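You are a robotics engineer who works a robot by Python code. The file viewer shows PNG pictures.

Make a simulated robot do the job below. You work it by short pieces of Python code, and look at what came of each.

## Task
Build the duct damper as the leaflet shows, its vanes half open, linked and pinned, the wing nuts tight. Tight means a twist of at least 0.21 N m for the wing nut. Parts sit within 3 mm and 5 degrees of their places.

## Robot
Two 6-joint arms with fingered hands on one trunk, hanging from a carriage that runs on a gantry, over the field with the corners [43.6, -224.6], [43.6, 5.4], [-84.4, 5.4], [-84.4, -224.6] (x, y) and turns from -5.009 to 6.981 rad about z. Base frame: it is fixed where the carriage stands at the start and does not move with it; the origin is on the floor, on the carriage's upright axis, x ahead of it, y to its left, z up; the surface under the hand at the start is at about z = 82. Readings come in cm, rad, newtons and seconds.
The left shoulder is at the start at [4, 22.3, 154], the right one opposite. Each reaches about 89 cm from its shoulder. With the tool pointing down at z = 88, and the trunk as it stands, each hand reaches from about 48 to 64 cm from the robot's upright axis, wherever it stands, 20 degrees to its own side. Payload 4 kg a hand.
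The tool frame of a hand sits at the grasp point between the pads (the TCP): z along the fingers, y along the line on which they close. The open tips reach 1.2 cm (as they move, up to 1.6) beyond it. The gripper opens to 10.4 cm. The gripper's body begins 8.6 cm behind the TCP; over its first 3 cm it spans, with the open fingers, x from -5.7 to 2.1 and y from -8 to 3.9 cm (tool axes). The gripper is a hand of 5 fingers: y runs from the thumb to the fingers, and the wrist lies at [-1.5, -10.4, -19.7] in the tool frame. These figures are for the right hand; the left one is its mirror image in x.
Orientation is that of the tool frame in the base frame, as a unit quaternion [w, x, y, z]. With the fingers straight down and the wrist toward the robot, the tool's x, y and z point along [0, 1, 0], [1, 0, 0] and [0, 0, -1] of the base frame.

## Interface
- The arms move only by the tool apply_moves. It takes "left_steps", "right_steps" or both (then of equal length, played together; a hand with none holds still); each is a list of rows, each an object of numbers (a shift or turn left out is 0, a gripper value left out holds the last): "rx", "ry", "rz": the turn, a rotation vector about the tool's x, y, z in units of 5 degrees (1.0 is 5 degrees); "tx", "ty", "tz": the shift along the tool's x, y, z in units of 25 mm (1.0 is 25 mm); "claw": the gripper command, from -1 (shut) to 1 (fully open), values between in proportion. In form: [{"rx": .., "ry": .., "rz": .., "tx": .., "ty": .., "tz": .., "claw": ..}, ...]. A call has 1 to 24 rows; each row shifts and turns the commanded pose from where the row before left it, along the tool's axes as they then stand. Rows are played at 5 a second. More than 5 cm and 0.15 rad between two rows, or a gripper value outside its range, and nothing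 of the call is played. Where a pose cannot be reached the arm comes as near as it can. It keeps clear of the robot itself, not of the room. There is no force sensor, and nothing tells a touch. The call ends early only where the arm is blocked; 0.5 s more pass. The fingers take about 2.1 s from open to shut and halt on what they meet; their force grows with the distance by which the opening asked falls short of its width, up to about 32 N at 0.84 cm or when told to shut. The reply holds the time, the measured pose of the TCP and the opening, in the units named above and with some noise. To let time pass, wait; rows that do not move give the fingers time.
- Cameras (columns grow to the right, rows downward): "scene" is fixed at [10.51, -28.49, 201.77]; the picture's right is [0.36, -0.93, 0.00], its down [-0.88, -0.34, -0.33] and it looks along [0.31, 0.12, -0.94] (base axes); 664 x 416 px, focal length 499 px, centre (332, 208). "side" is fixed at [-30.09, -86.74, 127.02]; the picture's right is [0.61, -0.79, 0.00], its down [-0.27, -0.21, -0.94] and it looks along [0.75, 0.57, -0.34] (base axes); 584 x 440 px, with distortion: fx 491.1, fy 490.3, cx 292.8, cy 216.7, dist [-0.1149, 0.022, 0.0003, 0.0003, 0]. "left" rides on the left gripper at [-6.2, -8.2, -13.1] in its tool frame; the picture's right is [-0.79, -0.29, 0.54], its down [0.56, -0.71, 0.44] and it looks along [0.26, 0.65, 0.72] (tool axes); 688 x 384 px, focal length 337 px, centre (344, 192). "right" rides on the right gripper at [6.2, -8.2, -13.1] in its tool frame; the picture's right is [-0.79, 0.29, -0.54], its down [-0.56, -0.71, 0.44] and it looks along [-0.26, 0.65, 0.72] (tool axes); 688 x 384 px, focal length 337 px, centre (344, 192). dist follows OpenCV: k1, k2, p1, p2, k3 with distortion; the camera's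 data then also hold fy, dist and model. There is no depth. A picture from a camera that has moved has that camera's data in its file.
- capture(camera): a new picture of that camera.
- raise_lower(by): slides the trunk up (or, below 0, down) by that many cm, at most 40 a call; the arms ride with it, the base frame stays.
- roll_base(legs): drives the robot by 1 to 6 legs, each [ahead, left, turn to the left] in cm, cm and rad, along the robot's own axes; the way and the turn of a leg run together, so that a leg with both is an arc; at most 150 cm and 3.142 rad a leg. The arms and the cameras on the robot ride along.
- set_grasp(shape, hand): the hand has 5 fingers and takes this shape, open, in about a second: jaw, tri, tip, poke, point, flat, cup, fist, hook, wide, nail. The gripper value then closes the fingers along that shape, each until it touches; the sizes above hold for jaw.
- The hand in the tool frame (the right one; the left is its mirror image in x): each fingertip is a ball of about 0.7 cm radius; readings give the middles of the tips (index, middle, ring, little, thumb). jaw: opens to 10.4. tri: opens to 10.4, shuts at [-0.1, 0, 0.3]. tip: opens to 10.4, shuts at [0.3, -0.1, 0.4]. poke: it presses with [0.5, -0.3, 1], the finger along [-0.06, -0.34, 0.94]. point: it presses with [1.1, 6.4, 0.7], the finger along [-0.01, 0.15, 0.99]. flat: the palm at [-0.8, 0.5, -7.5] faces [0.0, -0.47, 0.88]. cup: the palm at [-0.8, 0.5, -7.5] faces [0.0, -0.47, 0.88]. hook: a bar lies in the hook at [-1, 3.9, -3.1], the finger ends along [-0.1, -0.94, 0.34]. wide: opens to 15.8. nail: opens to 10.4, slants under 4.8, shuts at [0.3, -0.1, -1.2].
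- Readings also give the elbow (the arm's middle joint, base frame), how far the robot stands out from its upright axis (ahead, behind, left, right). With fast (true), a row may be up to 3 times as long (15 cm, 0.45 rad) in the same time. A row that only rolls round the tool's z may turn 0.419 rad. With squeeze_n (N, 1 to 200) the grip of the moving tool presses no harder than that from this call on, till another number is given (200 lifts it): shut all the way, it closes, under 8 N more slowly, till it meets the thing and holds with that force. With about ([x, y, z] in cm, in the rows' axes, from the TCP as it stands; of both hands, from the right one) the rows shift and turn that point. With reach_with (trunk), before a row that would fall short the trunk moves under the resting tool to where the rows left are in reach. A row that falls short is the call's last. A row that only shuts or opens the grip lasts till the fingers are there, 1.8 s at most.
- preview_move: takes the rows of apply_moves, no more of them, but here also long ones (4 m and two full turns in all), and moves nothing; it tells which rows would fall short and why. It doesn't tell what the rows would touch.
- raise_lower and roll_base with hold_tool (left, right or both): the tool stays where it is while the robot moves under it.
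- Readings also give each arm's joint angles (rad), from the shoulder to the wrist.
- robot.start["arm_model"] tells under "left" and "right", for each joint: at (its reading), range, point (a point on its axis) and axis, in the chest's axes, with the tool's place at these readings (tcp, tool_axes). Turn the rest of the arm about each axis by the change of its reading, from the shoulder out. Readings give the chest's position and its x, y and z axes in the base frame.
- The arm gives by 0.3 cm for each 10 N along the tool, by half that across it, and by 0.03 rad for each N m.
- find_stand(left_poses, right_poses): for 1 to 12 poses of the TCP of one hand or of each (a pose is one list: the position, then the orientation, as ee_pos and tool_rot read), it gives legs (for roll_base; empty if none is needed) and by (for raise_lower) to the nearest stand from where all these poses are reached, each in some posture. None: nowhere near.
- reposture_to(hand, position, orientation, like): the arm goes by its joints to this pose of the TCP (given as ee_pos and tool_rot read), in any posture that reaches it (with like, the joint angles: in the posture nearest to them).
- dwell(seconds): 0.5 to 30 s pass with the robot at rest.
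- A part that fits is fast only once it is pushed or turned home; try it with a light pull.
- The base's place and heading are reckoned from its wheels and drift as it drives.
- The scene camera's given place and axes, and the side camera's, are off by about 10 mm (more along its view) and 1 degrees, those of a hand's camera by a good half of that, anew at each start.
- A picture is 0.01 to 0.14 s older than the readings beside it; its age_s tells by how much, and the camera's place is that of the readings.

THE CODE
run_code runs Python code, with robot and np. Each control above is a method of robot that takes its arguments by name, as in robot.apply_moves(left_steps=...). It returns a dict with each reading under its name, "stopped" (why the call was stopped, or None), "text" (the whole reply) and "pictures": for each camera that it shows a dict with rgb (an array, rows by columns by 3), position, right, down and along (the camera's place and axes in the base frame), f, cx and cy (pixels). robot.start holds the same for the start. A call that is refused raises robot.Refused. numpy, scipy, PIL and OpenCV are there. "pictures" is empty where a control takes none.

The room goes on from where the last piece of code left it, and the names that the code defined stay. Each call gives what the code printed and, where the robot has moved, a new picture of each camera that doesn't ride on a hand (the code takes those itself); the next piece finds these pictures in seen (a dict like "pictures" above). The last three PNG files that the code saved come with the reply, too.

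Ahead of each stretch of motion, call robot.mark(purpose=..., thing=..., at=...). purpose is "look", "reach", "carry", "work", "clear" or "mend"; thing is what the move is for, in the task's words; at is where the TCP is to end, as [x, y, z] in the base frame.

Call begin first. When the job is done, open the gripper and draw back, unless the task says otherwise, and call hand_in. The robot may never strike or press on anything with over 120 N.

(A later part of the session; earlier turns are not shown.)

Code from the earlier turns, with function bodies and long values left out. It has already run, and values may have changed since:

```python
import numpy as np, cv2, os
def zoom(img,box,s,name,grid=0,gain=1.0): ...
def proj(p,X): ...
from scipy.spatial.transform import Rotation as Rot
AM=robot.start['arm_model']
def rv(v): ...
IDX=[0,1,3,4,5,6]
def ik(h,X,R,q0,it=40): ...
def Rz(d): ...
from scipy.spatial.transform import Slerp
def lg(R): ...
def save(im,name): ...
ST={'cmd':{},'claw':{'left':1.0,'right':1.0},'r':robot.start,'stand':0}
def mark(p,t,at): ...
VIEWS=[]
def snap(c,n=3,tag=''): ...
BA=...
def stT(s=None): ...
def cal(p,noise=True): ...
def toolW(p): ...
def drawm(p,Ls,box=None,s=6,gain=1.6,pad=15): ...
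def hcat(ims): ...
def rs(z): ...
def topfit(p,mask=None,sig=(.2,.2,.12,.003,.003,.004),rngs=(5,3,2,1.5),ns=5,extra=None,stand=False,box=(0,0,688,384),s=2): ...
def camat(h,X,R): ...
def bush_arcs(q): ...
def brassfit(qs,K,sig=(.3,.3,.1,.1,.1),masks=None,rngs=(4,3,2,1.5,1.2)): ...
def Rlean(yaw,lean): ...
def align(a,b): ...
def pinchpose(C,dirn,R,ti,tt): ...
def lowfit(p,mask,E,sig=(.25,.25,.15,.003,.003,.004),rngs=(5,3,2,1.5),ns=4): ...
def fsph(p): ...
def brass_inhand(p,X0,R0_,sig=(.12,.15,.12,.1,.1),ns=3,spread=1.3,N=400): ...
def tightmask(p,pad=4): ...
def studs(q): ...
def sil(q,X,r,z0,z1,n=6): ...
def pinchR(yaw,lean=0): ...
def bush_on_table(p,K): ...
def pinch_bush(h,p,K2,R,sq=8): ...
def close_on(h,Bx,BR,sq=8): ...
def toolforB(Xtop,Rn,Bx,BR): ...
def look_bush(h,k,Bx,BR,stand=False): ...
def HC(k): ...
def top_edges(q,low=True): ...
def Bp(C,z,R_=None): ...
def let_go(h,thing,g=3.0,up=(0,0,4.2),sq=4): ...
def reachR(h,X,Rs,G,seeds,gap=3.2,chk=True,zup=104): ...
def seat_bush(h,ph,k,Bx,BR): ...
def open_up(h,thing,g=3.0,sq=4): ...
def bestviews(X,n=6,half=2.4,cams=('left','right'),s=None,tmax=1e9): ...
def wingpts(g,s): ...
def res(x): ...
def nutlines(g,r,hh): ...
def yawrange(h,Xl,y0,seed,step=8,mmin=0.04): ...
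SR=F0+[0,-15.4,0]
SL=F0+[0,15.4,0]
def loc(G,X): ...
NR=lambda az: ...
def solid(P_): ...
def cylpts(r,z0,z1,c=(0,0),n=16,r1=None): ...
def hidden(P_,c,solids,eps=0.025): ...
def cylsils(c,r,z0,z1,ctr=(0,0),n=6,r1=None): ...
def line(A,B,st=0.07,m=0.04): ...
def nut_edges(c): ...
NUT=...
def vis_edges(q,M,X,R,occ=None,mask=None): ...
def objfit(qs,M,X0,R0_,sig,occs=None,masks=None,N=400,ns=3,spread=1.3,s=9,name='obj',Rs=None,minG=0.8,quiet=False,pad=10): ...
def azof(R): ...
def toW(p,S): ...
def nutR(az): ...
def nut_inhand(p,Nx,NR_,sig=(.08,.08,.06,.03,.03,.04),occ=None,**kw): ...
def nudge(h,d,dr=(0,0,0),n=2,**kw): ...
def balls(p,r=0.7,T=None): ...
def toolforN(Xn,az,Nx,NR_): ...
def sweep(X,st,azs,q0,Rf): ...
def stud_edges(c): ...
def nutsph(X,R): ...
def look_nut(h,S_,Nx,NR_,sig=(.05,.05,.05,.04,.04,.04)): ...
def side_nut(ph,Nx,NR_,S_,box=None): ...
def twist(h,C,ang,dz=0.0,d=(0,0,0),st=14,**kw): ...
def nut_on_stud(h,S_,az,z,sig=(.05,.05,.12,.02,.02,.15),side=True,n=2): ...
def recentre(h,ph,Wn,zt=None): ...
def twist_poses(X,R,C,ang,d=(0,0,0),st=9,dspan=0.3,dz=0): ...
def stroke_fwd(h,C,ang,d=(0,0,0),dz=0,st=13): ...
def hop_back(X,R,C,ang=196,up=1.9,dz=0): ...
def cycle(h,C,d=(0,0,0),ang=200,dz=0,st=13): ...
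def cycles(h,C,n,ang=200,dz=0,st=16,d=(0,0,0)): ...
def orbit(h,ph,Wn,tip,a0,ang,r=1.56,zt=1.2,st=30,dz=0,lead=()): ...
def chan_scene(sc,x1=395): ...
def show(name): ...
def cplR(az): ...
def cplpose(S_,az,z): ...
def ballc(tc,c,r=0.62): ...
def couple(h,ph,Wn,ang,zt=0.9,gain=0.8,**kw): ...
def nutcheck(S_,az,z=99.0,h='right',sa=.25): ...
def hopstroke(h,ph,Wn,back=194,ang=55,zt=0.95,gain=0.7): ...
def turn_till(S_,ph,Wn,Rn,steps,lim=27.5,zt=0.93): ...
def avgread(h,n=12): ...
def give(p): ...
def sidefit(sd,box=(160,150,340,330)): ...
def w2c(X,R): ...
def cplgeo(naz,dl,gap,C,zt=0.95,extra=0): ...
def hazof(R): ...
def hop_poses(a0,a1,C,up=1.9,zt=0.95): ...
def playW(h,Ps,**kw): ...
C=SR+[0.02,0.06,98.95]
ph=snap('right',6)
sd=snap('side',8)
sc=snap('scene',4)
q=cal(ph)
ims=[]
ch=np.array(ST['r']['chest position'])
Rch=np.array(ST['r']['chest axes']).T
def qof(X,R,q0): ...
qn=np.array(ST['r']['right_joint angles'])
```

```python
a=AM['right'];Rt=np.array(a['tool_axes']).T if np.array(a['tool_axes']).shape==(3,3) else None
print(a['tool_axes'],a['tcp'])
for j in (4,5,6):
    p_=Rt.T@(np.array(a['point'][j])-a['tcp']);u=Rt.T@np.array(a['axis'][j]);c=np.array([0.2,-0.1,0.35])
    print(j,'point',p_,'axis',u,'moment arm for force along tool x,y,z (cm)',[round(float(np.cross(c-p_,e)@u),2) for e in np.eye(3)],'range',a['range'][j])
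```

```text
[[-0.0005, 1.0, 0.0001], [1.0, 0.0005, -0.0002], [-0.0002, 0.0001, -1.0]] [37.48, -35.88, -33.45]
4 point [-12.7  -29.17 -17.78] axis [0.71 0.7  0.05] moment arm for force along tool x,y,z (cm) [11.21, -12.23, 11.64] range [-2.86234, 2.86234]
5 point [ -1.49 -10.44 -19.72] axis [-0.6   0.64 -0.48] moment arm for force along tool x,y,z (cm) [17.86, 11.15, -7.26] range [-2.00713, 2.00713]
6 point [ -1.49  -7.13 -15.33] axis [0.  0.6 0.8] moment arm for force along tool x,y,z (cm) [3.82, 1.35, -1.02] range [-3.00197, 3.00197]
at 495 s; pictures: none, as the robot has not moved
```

```python
def gauges(ph,Wn,Rn):
    Xw,Rw=toolW(ph);t=np.array([[0.66,ph['tips'][0][1],0.42],ph['tips'][4]])@Rw.T+Xw-Wn;t=t@Rz(azof(Rn))
    Xc,Rc=ph['cmd'];qn=np.array(ST['r']['right_joint angles']);ch=np.array(ST['r']['chest position']);Rch=np.array(ST['r']['chest axes']).T
    f=lambda X,R:ik('right',Rch.T@(X-ch),Rch.T@R,qn)[0];A,t_=stT(ph['stand']);q0=f(Xc,Rc)
    print('index (along,across,z)',t[0].round(2),'thumb',t[1].round(2),'dq cam',np.degrees(f(A.T@(Xw-t_),A.T@Rw)-q0)[IDX].round(2),'joints',np.degrees(qn-q0)[IDX].round(2))
d=np.array([0.24,0.0,0.14])
S2=[cplgeo(-14,0.75,1.35,C+d*0.5),cplgeo(-21,0.75,1.35,C+d),cplgeo(-28,0.75,1.35,C+Rz(-15)@d),cplgeo(-32,0.75,1.35,C+Rz(-20)@d)]
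r=playW('right',S2)
ph,Wn,Rn=nutcheck(SR,-28,98.95,sa=.15);give(ph);gauges(ph,Wn,Rn)
sc=snap('scene',4);chan_scene(sc,400)
```

```text
right clearance 0.37 row 2 sphere 8 studR
right t=495.9 pos [ 35.27 -41.67 100.22] err [-0.67 -0.28 -0.43] rot err(deg) [0.37 0.29 0.25] gap 1.39 
cam nudge [ 0.09  0.04 -0.65] [ 0.04  0.21 -0.01] sd [0.04 0.04 0.03] rms 0.37 q 0.55 [6.9 4.4 4.  3.  2.4]
nut moved [ 0.19  0.16 -0.22] [ 0.43 -0.29 -5.76] sd [0.02 0.03 0.04] [0.64 0.49 0.57] q 0.63 [7.5 5.1 4.5]
nut [ 0.2   0.16 98.73] az -33.8 axis [-0.01 -0.01  1.  ] | tips r [1.58 1.38] az [-18.81 167.82] z [0.56 0.56] mid [ 0.07 -0.11]
hand az -15.2 nut az -33.8 lead 18.6 tips [0.71 1.41 0.42] [ 0.06 -1.47  0.3 ] gap 1.39 allow [2.269, -0.873]
302 az  -15.2 cam-cmd [-0.55 -0.22 -1.  ] read-cmd [-0.67 -0.28 -0.43] rot cam [0.4  0.45 0.17] read [0.37 0.29 0.25] thumb [ 0.06 -1.47  0.3 ]
index (along,across,z) [1.53 0.36 0.56] thumb [-1.29 -0.51  0.56] dq cam [-0.21 -0.76 -1.32 -0.21  1.61 -0.15] joints [-1.35  0.33  0.36  0.2   0.81  0.67]
channel in scene [0.32 0.11] 0.04 [0.02 0.02] rms 0.32
at 496 s; pictures: scene, side, a.png, b.png
```

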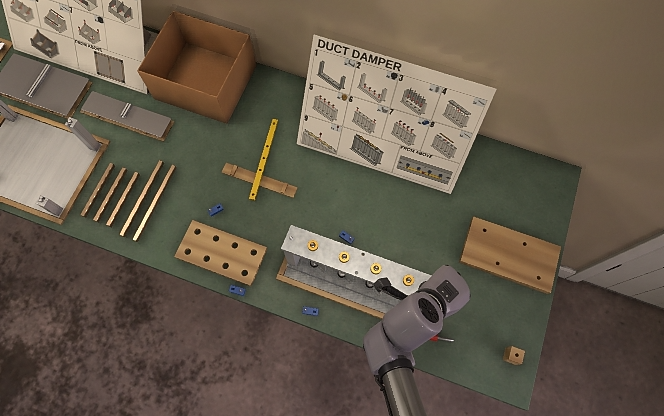

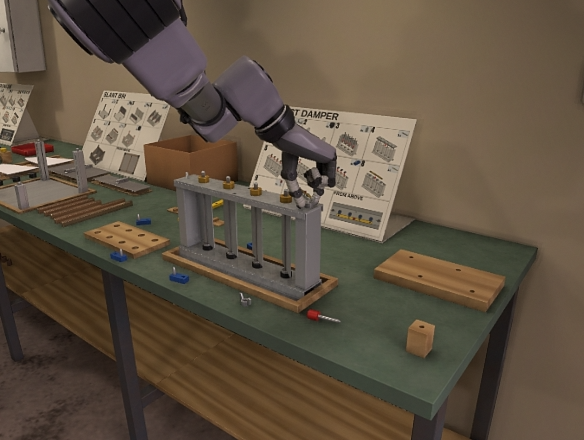

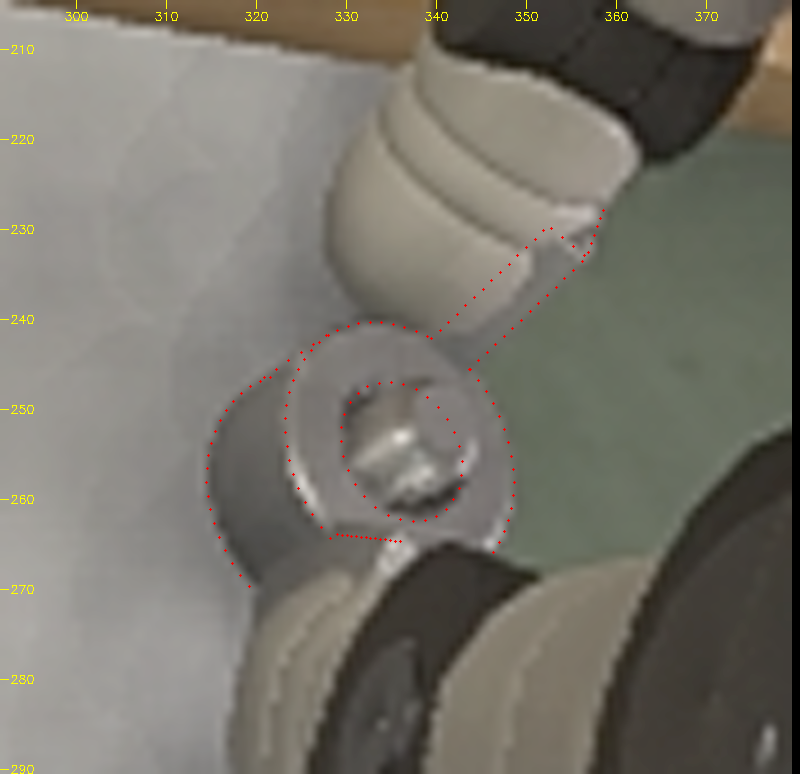

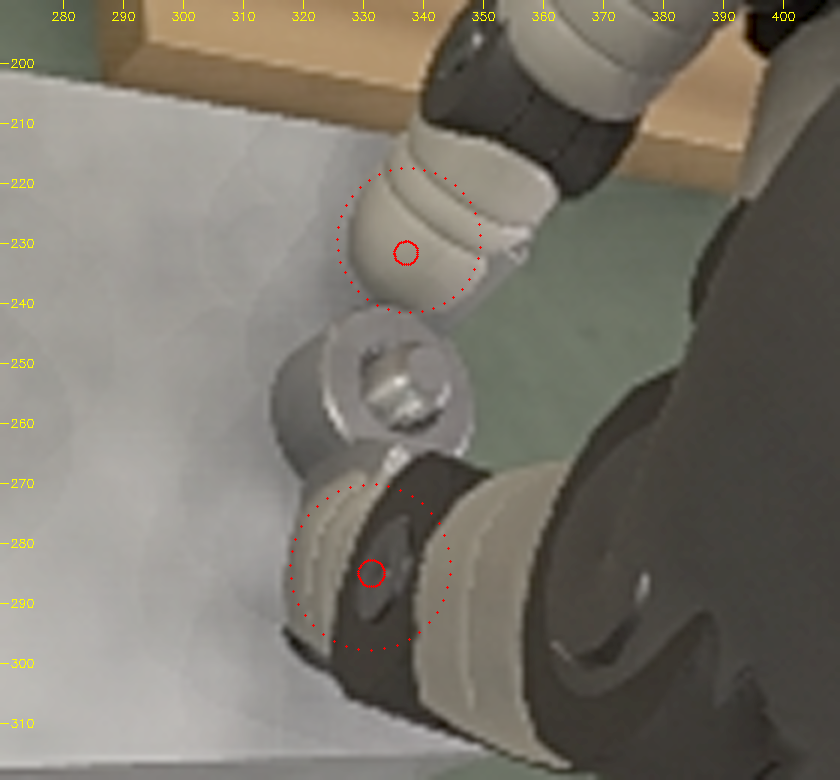

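```python
sd=snap('side',8)
ref=[v for v in VIEWS if v['cam']=='side' and v['t']<466 and v['t']>463][-1]
save(hcat([zoom(ref['rgb'],(270,170,345,315),8,None,10,1.4),zoom(sd['rgb'],(270,170,345,315),8,None,10,1.4)]),'a.png')
save(topfit(ph,tightmask(ph,7),extra=studs,sig=(.3,.3,.4,.015,.015,.006),ns=12),'b.png')
```

```text
cam nudge [-0.11  0.19 -0.05] [-0.05  0.7   0.01] sd [0.06 0.09 0.04] rms 0.24 q 0.91 [10.9 10.9 10.9  8.7  7.6]
at 496 s; pictures: a.png, b.png
```

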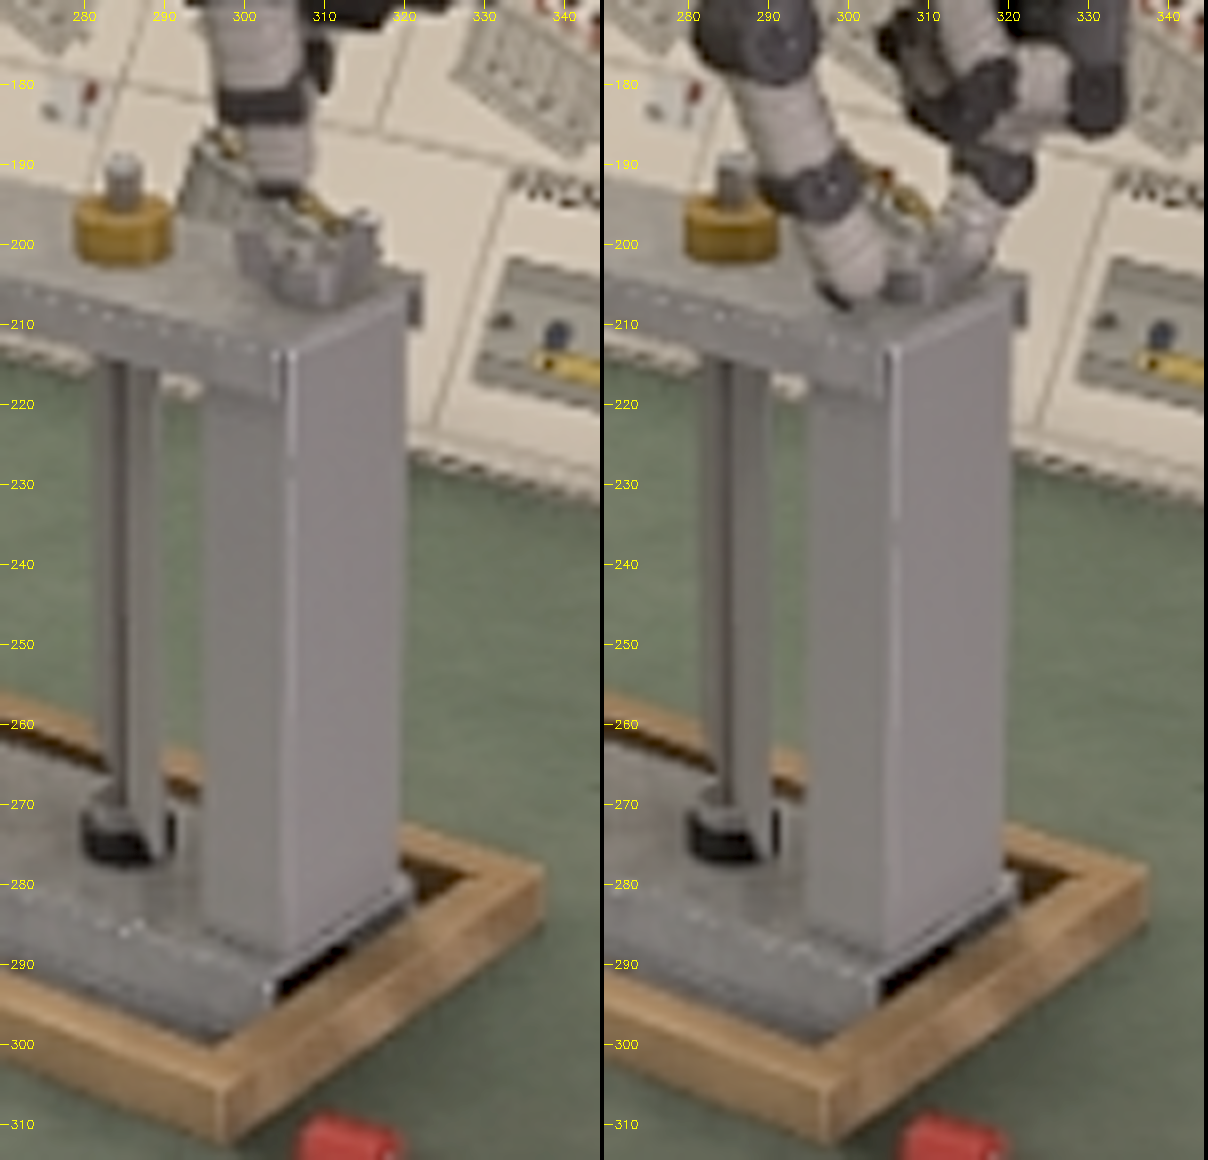

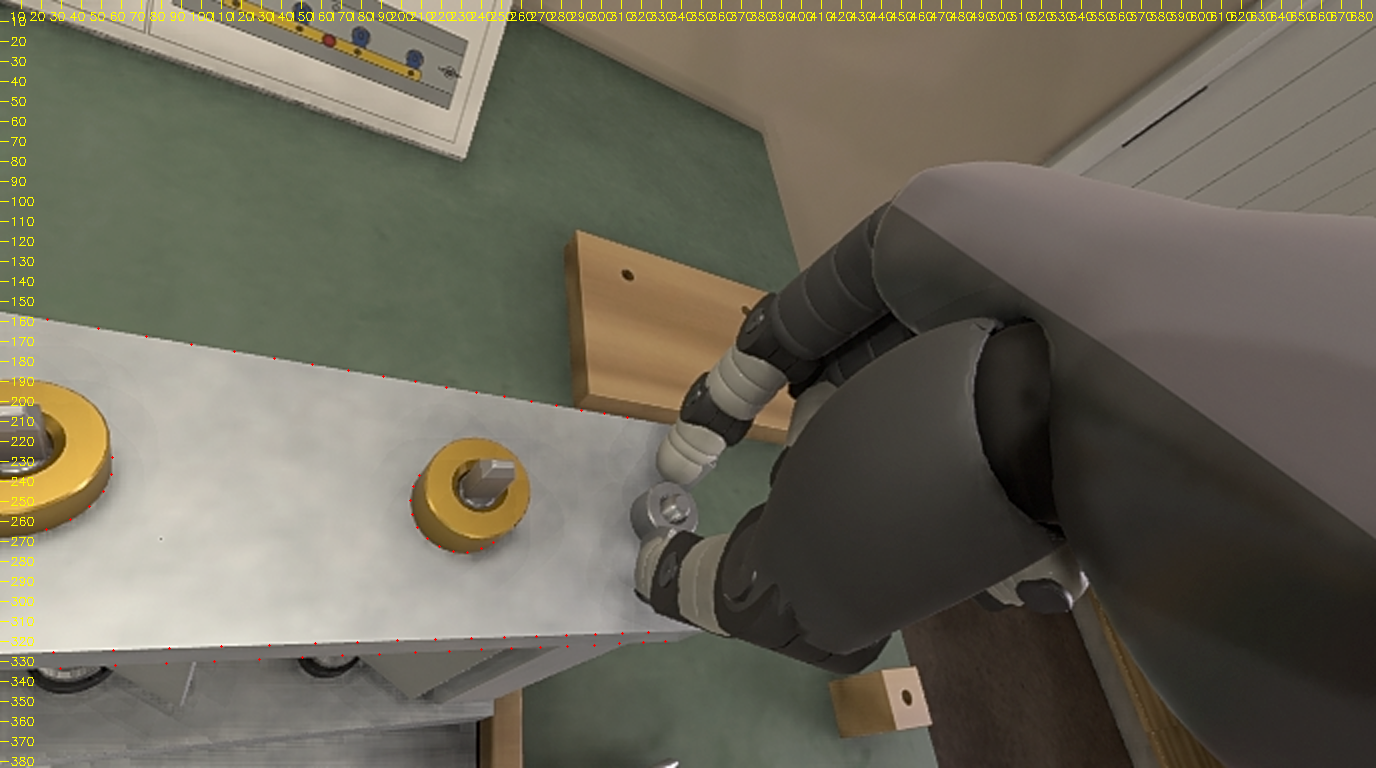

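```python
q=cal(ph)
Wn,Rn,im=objfit([q],NUT,SR+[0.03,0.06,98.95],Rz(-28),(.05,.05,.1,.02,.02,.15),occs=[toW(ph,fsph(ph)+[0,0,0,0.05])],name='nut',N=500,ns=3,pad=22,minG=0.6)
print(Wn-SR,azof(Rn));give(ph);gauges(ph,Wn,Rn)
p6=snap('right',6)
ims=[drawm(q,[L@Rn.T+Wn for L in vis_edges(q,NUT,Wn,Rn)],(305,215,370,305),9,1.8),zoom(p6['rgb'],(305,215,370,305),9,None,10,1.8)]
save(hcat(ims),'a.png');print(ST['r']['text'].split('right_ee_pos')[1][:700])
```

```text
nut moved [-0.02  0.03  0.05] [-0.36 -0.43  2.68] sd [0.02 0.03 0.05] [0.69 0.79 1.36] q 0.79 [9.5 9.5 9.1]
[ 0.02  0.08 99.  ] -25.32010181811215
302 az  -15.1 cam-cmd [-0.86 -0.08 -0.43] read-cmd [-0.67 -0.28 -0.43] rot cam [0.3  0.94 0.19] read [0.37 0.29 0.25] thumb [ 0.06 -1.47  0.3 ]
index (along,across,z) [1.35 0.26 0.85] thumb [-1.56 -0.18  0.88] dq cam [-1.09  0.04  0.57  0.73  0.1  -0.09] joints [-1.35  0.33  0.36  0.2   0.81  0.67]
: [35.27, -41.67, 100.22]
right_tool_rot: [0.019, 0.859, 0.512, 0.011]
right_finger_gap: 1.39
right_shape: tip
right_fingertips: [[0.71, 1.41, 0.42], [-1.03, -0.4, -4.7], [-2.56, -0.72, -5.5], [-4.22, -1.02, -6.22], [0.06, -1.47, 0.3]]
right_joint angles: [-0.401, 0.691, 0.0, 1.553, -0.07, -0.942, 1.471]
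right_elbow: [-3.07, -48.12, 130.2]
right joints allow a turn about the tool's z of: [2.269, -0.873]
trunk travel left (down, up): [-73.1, 6.9]
robot x, y, heading: [-24.62, -9.52, 0.585]
stands out: [52.7, 10.8, 49.7, 65.1]
chest position: [-24.85, -9.31, 155.82]
chest axes: [[0.831, 0.5563, -0.0011], [-0.5563, 0.831, 0.0003], [0.0011, 0.0004, 1.0]]
at 496 s; pictures: a.png
```

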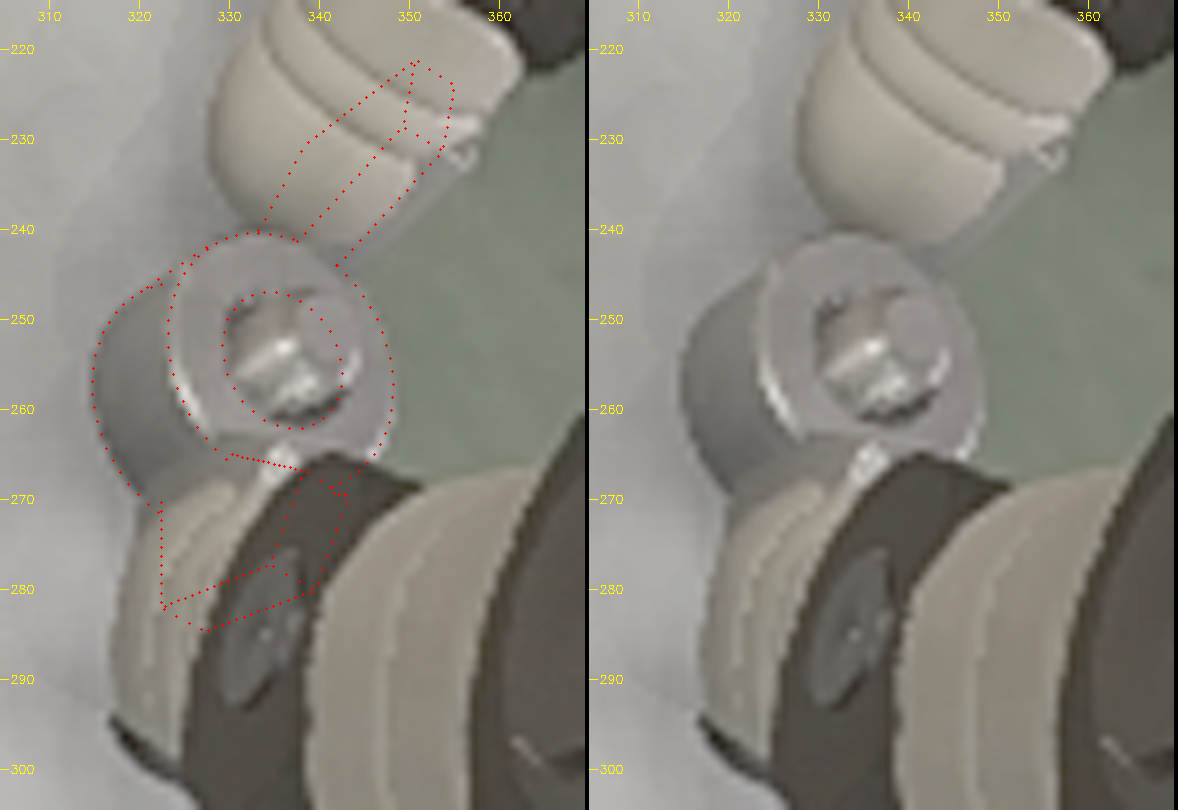

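```python
_topfit0=topfit
def topfit(p,mask=None,sig=(.2,.2,.12,.003,.003,.004),ns=5,**kw): return _topfit0(p,mask,sig=sig,ns=ns,**kw)
def nutcheck2(S_,az,z=98.96,sa=.08,h='right'):
    ph=snap(h,4);im2=topfit(ph,tightmask(ph,7),extra=studs,sig=(.25,.25,.15,.006,.006,.005),ns=10);q=cal(ph)
    Wn,Rn,im=objfit([q],NUT,S_+[0.03,0.06,z],Rz(az),(.05,.05,.06,.015,.015,sa),occs=[toW(ph,fsph(ph)-[0,0,0,0.22])],name='nut',N=500,ns=3,pad=22,minG=0.6)
    Xw,Rw=toolW(ph);print('nut',Wn-S_,'az %.1f'%azof(Rn),'hand az %.1f lead %.1f'%(hazof(Rw),(hazof(Rw)-azof(Rn))%180));give(ph);gauges(ph,Wn,Rn)
    save(hcat([drawm(q,[L@Rn.T+Wn for L in vis_edges(q,NUT,Wn,Rn)],(305,215,370,305),9,1.8),zoom(ph['rgb'],(305,215,370,305),9,None,10,1.8)]),'a.png');return ph,Wn,Rn
S2=[cplgeo(-37,0.75,1.35,C+Rz(-25)@d*0.6),cplgeo(-44,0.75,1.35,C+Rz(-30)@d*0.3),cplgeo(-51,0.75,1.35,C),cplgeo(-57,0.75,1.35,C),cplgeo(-60,0.75,1.35,C)]
r=playW('right',S2)
ph,Wn,Rn=nutcheck2(SR,-60)
```

```text
right clearance 0.49 row 0 sphere 8 studR
right t=497.2 pos [ 35.3  -41.41 100.33] err [-0.39 -0.06 -0.18] rot err(deg) [0.68 0.41 0.26] gap 1.34 
cam nudge [-0.22  0.17 -0.07] [-0.1   0.22  0.5 ] sd [0.08 0.07 0.05] rms 0.21 q 0.94 [11.9 11.8 11.8 11.8 11.8]
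nut moved [ 0.01  0.04 -0.03] [-0.32  0.88 -0.06] sd [0.   0.03 0.04] [0.46 0.37 0.27] q 0.59 [8.6 8.4 7.3]
nut [ 0.02  0.09 98.93] az -60.1 hand az -42.6 lead 17.4
306 az  -42.6 cam-cmd [-0.66  0.07 -0.44] read-cmd [-0.39 -0.06 -0.18] rot cam [0.48 0.57 0.71] read [0.68 0.41 0.26] thumb [-0.24 -1.44  0.29]
index (along,across,z) [1.29 0.5  0.79] thumb [-1.49 -0.61  0.8 ] dq cam [-1.07 -0.04  0.63  0.55  0.59 -0.23] joints [-1.09  0.33  0.92  0.92  0.36  0.36]
at 497 s; pictures: scene, side, a.png
```

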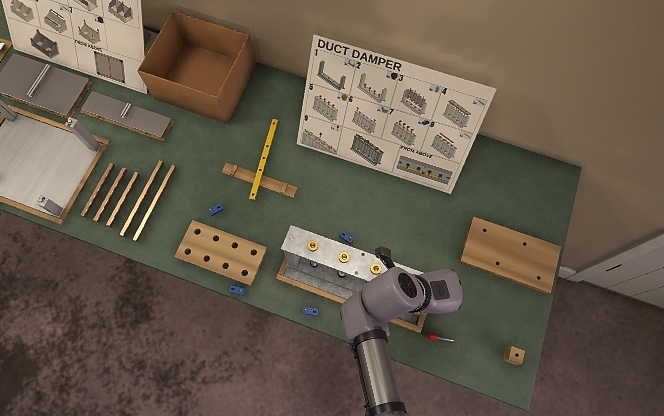

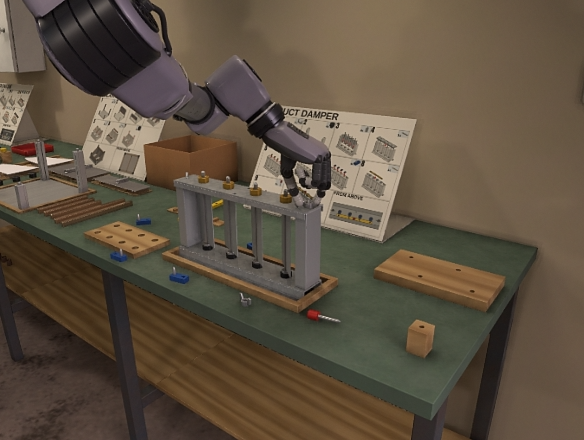

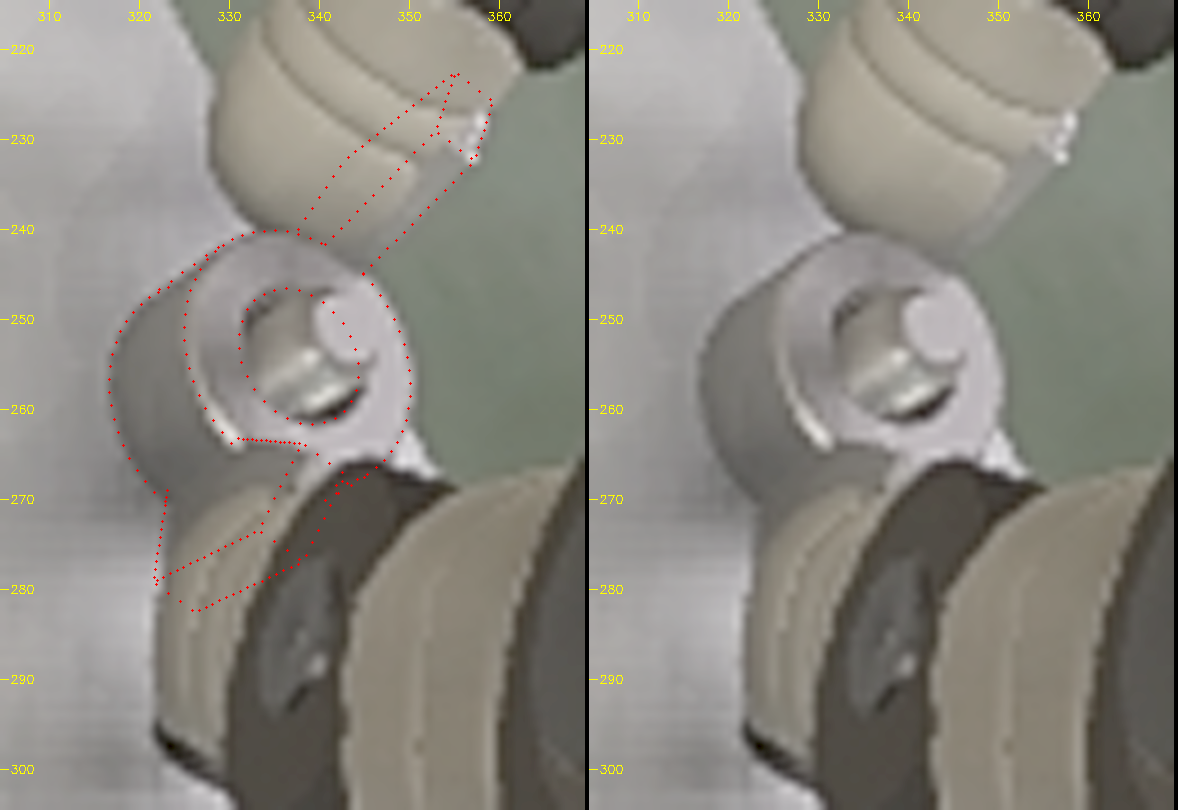

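```python
import cv2
def shiftof(a,b,box):
    x0,y0,x1,y1=box;f=lambda p:cv2.GaussianBlur(cv2.cvtColor(p['rgb'],cv2.COLOR_RGB2GRAY).astype(np.float32),(0,0),0.7)
    A_=f(a)[y0:y1,x0:x1];B=f(b);W=np.array([[1,0,x0],[0,1,y0]],np.float32)
    cc,W=cv2.findTransformECC(A_,B,W,cv2.MOTION_TRANSLATION,(3,100,1e-6),None,1);return (W[:,2]-[x0,y0]).round(2),round(cc,3)
sd=snap('side',8);sc=snap('scene',8)
for cam,now,boxes in(('side',sd,[(178,172,215,192),(182,205,200,240),(296,222,322,280),(100,225,160,255)]),('scene',sc,[(283,226,325,254),(190,225,255,280)])):
    for v in VIEWS[-45:]:
        if v['cam']==cam and v is not now: print(cam,v['id'],'%.0f'%v['t'],[shiftof(v,now,b)[0] for b in boxes])
q=cal(sd)
for P_ in (SL+[0,0,99],SR+[0,0,92]): print([ (proj(q,P_+d_)-proj(q,P_)).round(2) for d_ in np.eye(3)*0.1])
q=cal(sc);P_=SL+[0,0,99];print([ (proj(q,P_+d_)-proj(q,P_)).round(2) for d_ in np.eye(3)*0.1])
```

```text
side 264 455 [array([ 0.31, -0.2 ]), array([ 0.32, -0.04]), array([ 0.26, -0.01]), array([ 0.  , -0.01])]
side 266 455 [array([ 0.34, -0.21]), array([ 0.34, -0.1 ]), array([ 0.27, -0.01]), array([ 0.  , -0.01])]
side 268 458 [array([-2.77,  2.23]), array([-0.64,  1.98]), array([-1.19, -0.17]), array([-0.01,  0.  ])]
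side 270 458 [array([-2.8 ,  2.21]), array([-0.65,  2.05]), array([-1.19, -0.12]), array([-0.01, -0.  ])]
side 272 458 [array([-2.75,  2.24]), array([-0.61,  2.06]), array([-1.21, -0.15]), array([-0., -0.])]
side 275 462 [array([ 0.48, -0.07]), array([ 0.46, -0.21]), array([ 0.04, -0.04]), array([-0.01, -0.01])]
side 277 462 [array([ 0.48, -0.06]), array([ 0.47, -0.12]), array([ 0.05, -0.05]), array([-0.01, -0.01])]
side 279 464 [array([ 0.48, -0.09]), array([ 0.46, -0.08]), array([ 0.05, -0.05]), array([-0.  , -0.02])]
side 294 484 [array([ 0.5 , -0.17]), array([ 0.48, -0.04]), array([0.17, 0.19]), array([ 0., -0.])]
side 300 494 [array([ 0.22, -0.13]), array([ 0.19, -0.16]), array([0.44, 0.07]), array([ 0., -0.])]
side 304 496 [array([-0.15,  0.17]), array([-0.02,  0.19]), array([-0.04,  0.05]), array([-0., -0.])]
scene 265 455 [array([-0.07, -0.75]), array([ 0.01, -0.  ])]
scene 269 458 [array([-1.27,  3.58]), array([0., 0.])]
scene 273 458 [array([-1.28,  3.57]), array([0., 0.])]
scene 280 464 [array([ 0.18, -0.61]), array([ 0., -0.])]
scene 293 484 [array([ 0.18, -0.61]), array([ 0., -0.])]
scene 301 494 [array([ 0.01, -0.51]), array([ 0., -0.])]
scene 303 496 [array([-0.05,  0.2 ]), array([0., 0.])]
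[array([ 0.37, -0.1 ]), array([-0.32, -0.08]), array([-0.03, -0.47])]
[array([ 0.33, -0.18]), array([-0.46, -0.14]), array([ 0.01, -0.52])]
[array([ 0.18, -0.43]), array([-0.44, -0.16]), array([-0.03, -0.13])]
at 497 s; pictures: none, as the robot has not moved
```

```python
sd0,sc0=sd,sc
S2=[cplgeo(a,0.72,1.35,C+[0.1,0,0.08]) for a in(-65,-72,-79,-84,-86)]
r=playW('right',S2)
ph,Wn,Rn=nutcheck2(SR,-85)
sd=snap('side',8);sc=snap('scene',8)
print([shiftof(sd0,sd,b)[0] for b in [(178,172,215,192),(182,205,200,240),(296,222,322,280)]],shiftof(sc0,sc,(283,226,325,254)))
```

```text
right clearance 0.84 row 0 sphere 8 studR
right t=498.7 pos [ 35.4  -41.36 100.22] err [-0.35  0.01 -0.37] rot err(deg) [0.76 0.37 0.4 ] gap 1.39 
cam nudge [-0.32 -0.01 -0.23] [ 0.11 -0.14  0.04] sd [0.07 0.08 0.06] rms 0.26 q 0.73 [10.  10.   7.7  7.7  7.7]
nut moved [-0.02  0.05  0.  ] [0.4  0.23 5.5 ] sd [0.01 0.03 0.04] [0.43 0.46 0.39] q 0.74 [9.7 9.6 9.6]
nut [ 0.01  0.12 98.96] az -79.5 hand az -68.2 lead 11.3
309 az  -68.2 cam-cmd [-0.59  0.24 -0.45] read-cmd [-0.35  0.01 -0.37] rot cam [0.93 0.2  0.52] read [0.76 0.37 0.4 ] thumb [-0.35 -1.39  0.24]
index (along,across,z) [1.23 0.49 0.82] thumb [-1.48 -0.43  0.89] dq cam [-1.18 -0.06  1.11  0.85  0.49  0.14] joints [-1.02  0.19  1.12  1.04  0.23 -0.1 ]
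[array([-0.04,  0.06]), array([-0.03, -0.03]), array([ 0.02, -0.02])] (array([-0.02,  0.13]), 0.996)
at 499 s; pictures: scene, side, a.png
```

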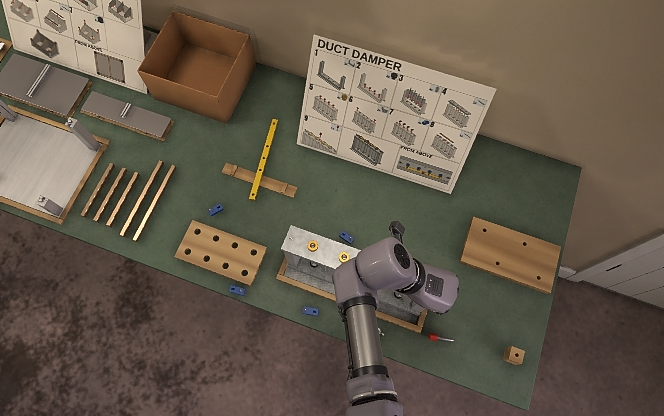

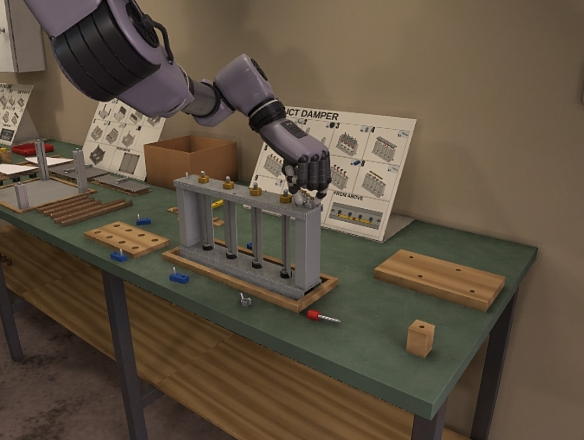

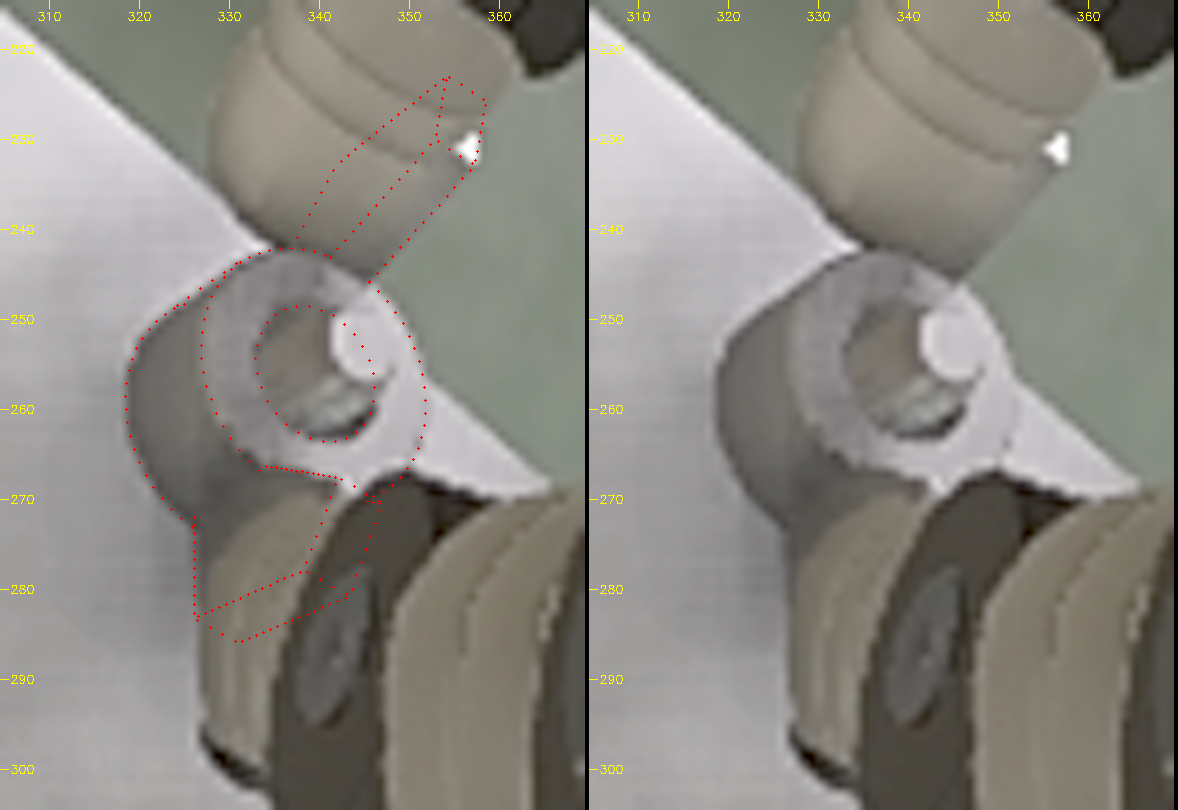

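```python
nz=-79.5
S2=[cplgeo(nz,0.75,1.35,C+[0.1,0,0.05]),cplgeo(nz,0.45,1.35,C+[0.05,0,0.05]),cplgeo(nz,0.15,1.35,C+[0,0,0.05]),cplgeo(nz,0,1.35,C+[-.05,0,0.05],extra=5),cplgeo(nz,0,1.35,C+[-.1,0,0.1],extra=9)]
print([round(hazof(p[1])) for p in S2])
mark('clear','wing nut',w2c(*S2[-1])[0])
r=playW('right',S2,gap={'right':1.8},gspan=(0.6,0.8))
ph,Wn,Rn=nutcheck2(SR,nz,sa=0.2)
```

```text
[-64, -57, -51, -42, -38]
right clearance 0.93 row 3 sphere 8 studR
right t=500.1 pos [ 34.96 -41.69 100.38] err [-0.34 -0.11 -0.23] rot err(deg) [ 0.34  0.51 -0.45] gap 1.88 
cam nudge [-0.22  0.11 -0.08] [ 0.14  0.24 -0.13] sd [0.08 0.07 0.04] rms 0.22 q 0.90 [11.9 11.9 11.9  2.8  2.3]
nut moved [ 0.    0.03 -0.02] [ 0.45 -0.18  1.29] sd [0.01 0.03 0.04] [0.4  0.33 0.18] q 0.72 [9.7 9.7 9.7]
nut [ 0.04  0.1  98.94] az -78.2 hand az -38.1 lead 40.1
312 az  -38.1 cam-cmd [-0.53  0.08 -0.45] read-cmd [-0.34 -0.11 -0.23] rot cam [ 0.59  0.82 -0.63] read [ 0.34  0.51 -0.45] thumb [ 0.68 -1.36  0.19]
index (along,across,z) [1.19 0.67 0.85] thumb [-1.36 -0.6   0.97] dq cam [-0.16 -0.26 -0.01  0.79 -0.36  0.11] joints [-0.45  0.01  0.27  0.69 -0.32  0.28]
at 500 s; pictures: scene, side, a.png
```

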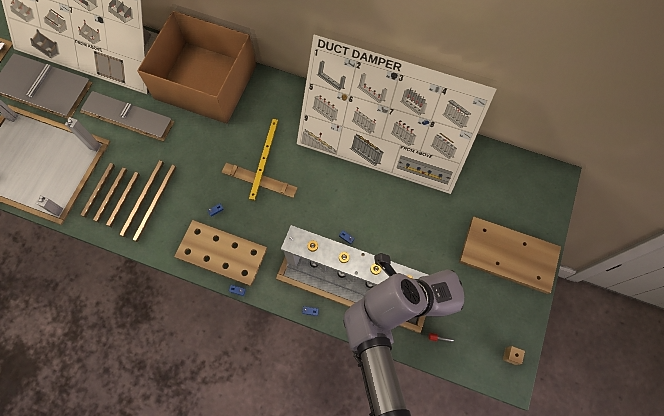

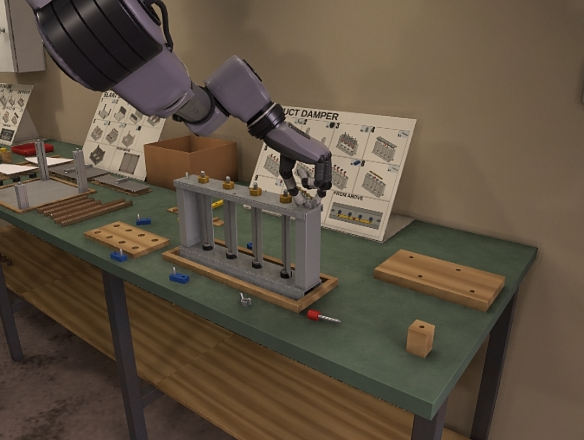

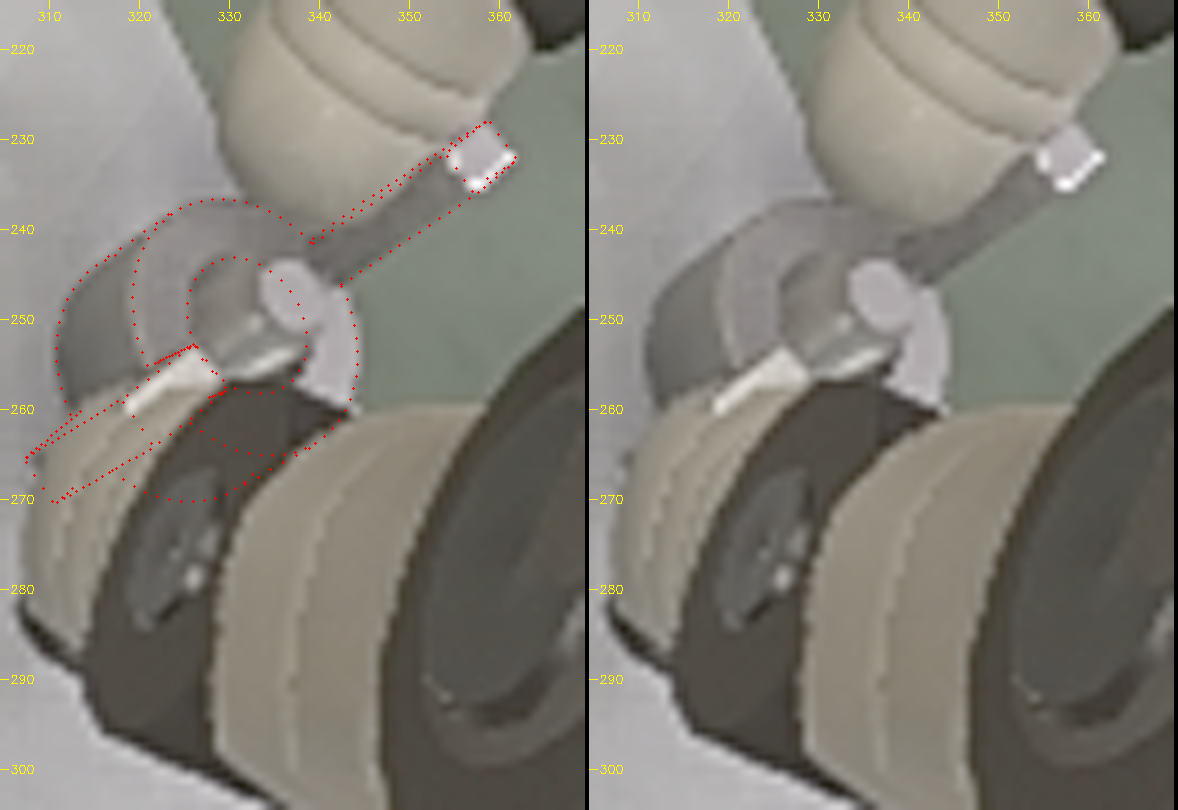

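```python
S2=[cplgeo(nz,0,1.35,C+[0,0,0.1],extra=2),cplgeo(nz,0.35,1.35,C+[0.05,0,0.1]),cplgeo(nz,0.8,1.35,C+[0.1,0,0.1])]+[cplgeo(a,0.9,1.35,C+[0.1,0,0.1]) for a in(-86,-94,-102,-109,-113)]
print([round(hazof(p[1])) for p in S2])
mark('work','wing nut',w2c(*S2[-1])[0])
r=playW('right',S2)
ph,Wn,Rn=nutcheck2(SR,-108,sa=0.12)
sd=snap('side',8);sc=snap('scene',8)
print([shiftof(sd0,sd,b)[0] for b in [(178,172,215,192),(182,205,200,240),(296,222,322,280)]],shiftof(sc0,sc,(283,226,325,254)))
```

```text
[-45, -55, -65, -73, -81, -89, -96, -100]
right clearance 0.96 row 0 sphere 8 studR
Traceback (most recent call last):
  File "code318", line 4, in <module>
    r=playW('right',S2)
Refused: row 2 steps farther than a row can; nothing moved
at 500 s; pictures: scene, side
```

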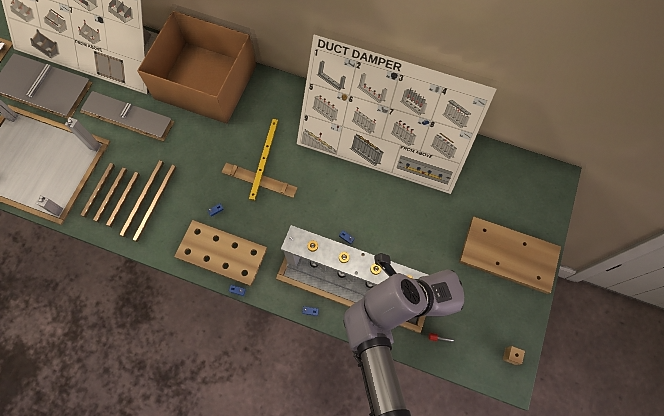

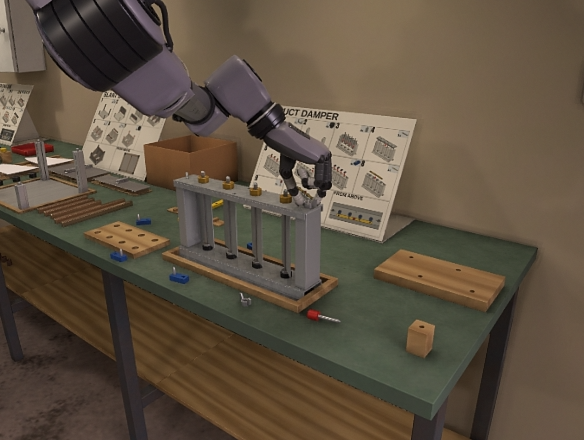

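```python
def subdiv(Ps,P0=None,w=8.0):
    out=[];prev=P0
    for X,R in Ps:
        if prev is not None:
            n=int(np.ceil(np.degrees(np.linalg.norm(lg(R@prev[1].T)))/w));a=lg(R@prev[1].T)
            out+=[(prev[0]+(X-prev[0])*i/n,rv(a*i/n)@prev[1]) for i in range(1,n)]
        out.append((X,R));prev=(X,R)
    return out
def cg(a,dl,off=-0.2,gap=1.8,**k):
    X,R=cplgeo(a,dl,gap,C+[0.1,0,0.1],**k);return (X+R@np.array([0,off,0]),R)
S2=subdiv([cg(nz,0,-0.1,extra=7),cg(nz,0.4,-0.15),cg(nz,0.8)]+[cg(a,0.85) for a in(-86,-93.5,-101,-108,-112)])
print([round(hazof(p[1])) for p in S2])
r=playW('right',S2)
ph,Wn,Rn=nutcheck2(SR,-108,sa=0.12)
sd=snap('side',8);sc=snap('scene',8)
print([shiftof(sd0,sd,b)[0] for b in [(178,172,215,192),(182,205,200,240),(296,222,322,280)]],shiftof(sc0,sc,(283,226,325,254)))
```

```text
[-43, -50, -58, -65, -72, -80, -87, -94, -98]
right clearance 0.90 row 4 sphere 9 S4
right t=502.3 pos [ 36.07 -41.37 100.59] err [ 0.23 -0.16 -0.02] rot err(deg) [ 0.51 -0.12 -0.51] gap 1.49 
cam nudge [0.11 0.17 0.07] [ 0.16 -0.17  0.13] sd [0.11 0.09 0.11] rms 0.37 q 0.71 [9.5 9.5 9.5 9.5 9.5]
nut moved [-0.04 -0.    0.05] [-0.33 -0.63 30.54] sd [0.03 0.02 0.04] [0.58 0.57 0.83] q 0.58 [6.8 5.8 5.7]
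nut [ 0.    0.05 99.01] az -77.5 hand az -98.0 lead 159.5
313 az  -98.0 cam-cmd [0.4  0.1  0.09] read-cmd [ 0.23 -0.16 -0.02] rot cam [ 0.71 -0.35 -0.51] read [ 0.51 -0.12 -0.51] thumb [-0.02 -1.74  0.29]
index (along,across,z) [1.7  0.66 1.33] thumb [-1.39  1.91  1.33] dq cam [ 0.62  0.27 -0.51  0.8   0.28  0.21] joints [ 0.28  0.34 -0.41  0.86  0.27  0.34]
[array([-0.09,  0.05]), array([-0.11,  0.03]), array([-0.62, -0.04])] (array([0.02, 0.35]), 0.994)
at 502 s; pictures: scene, side, a.png
```

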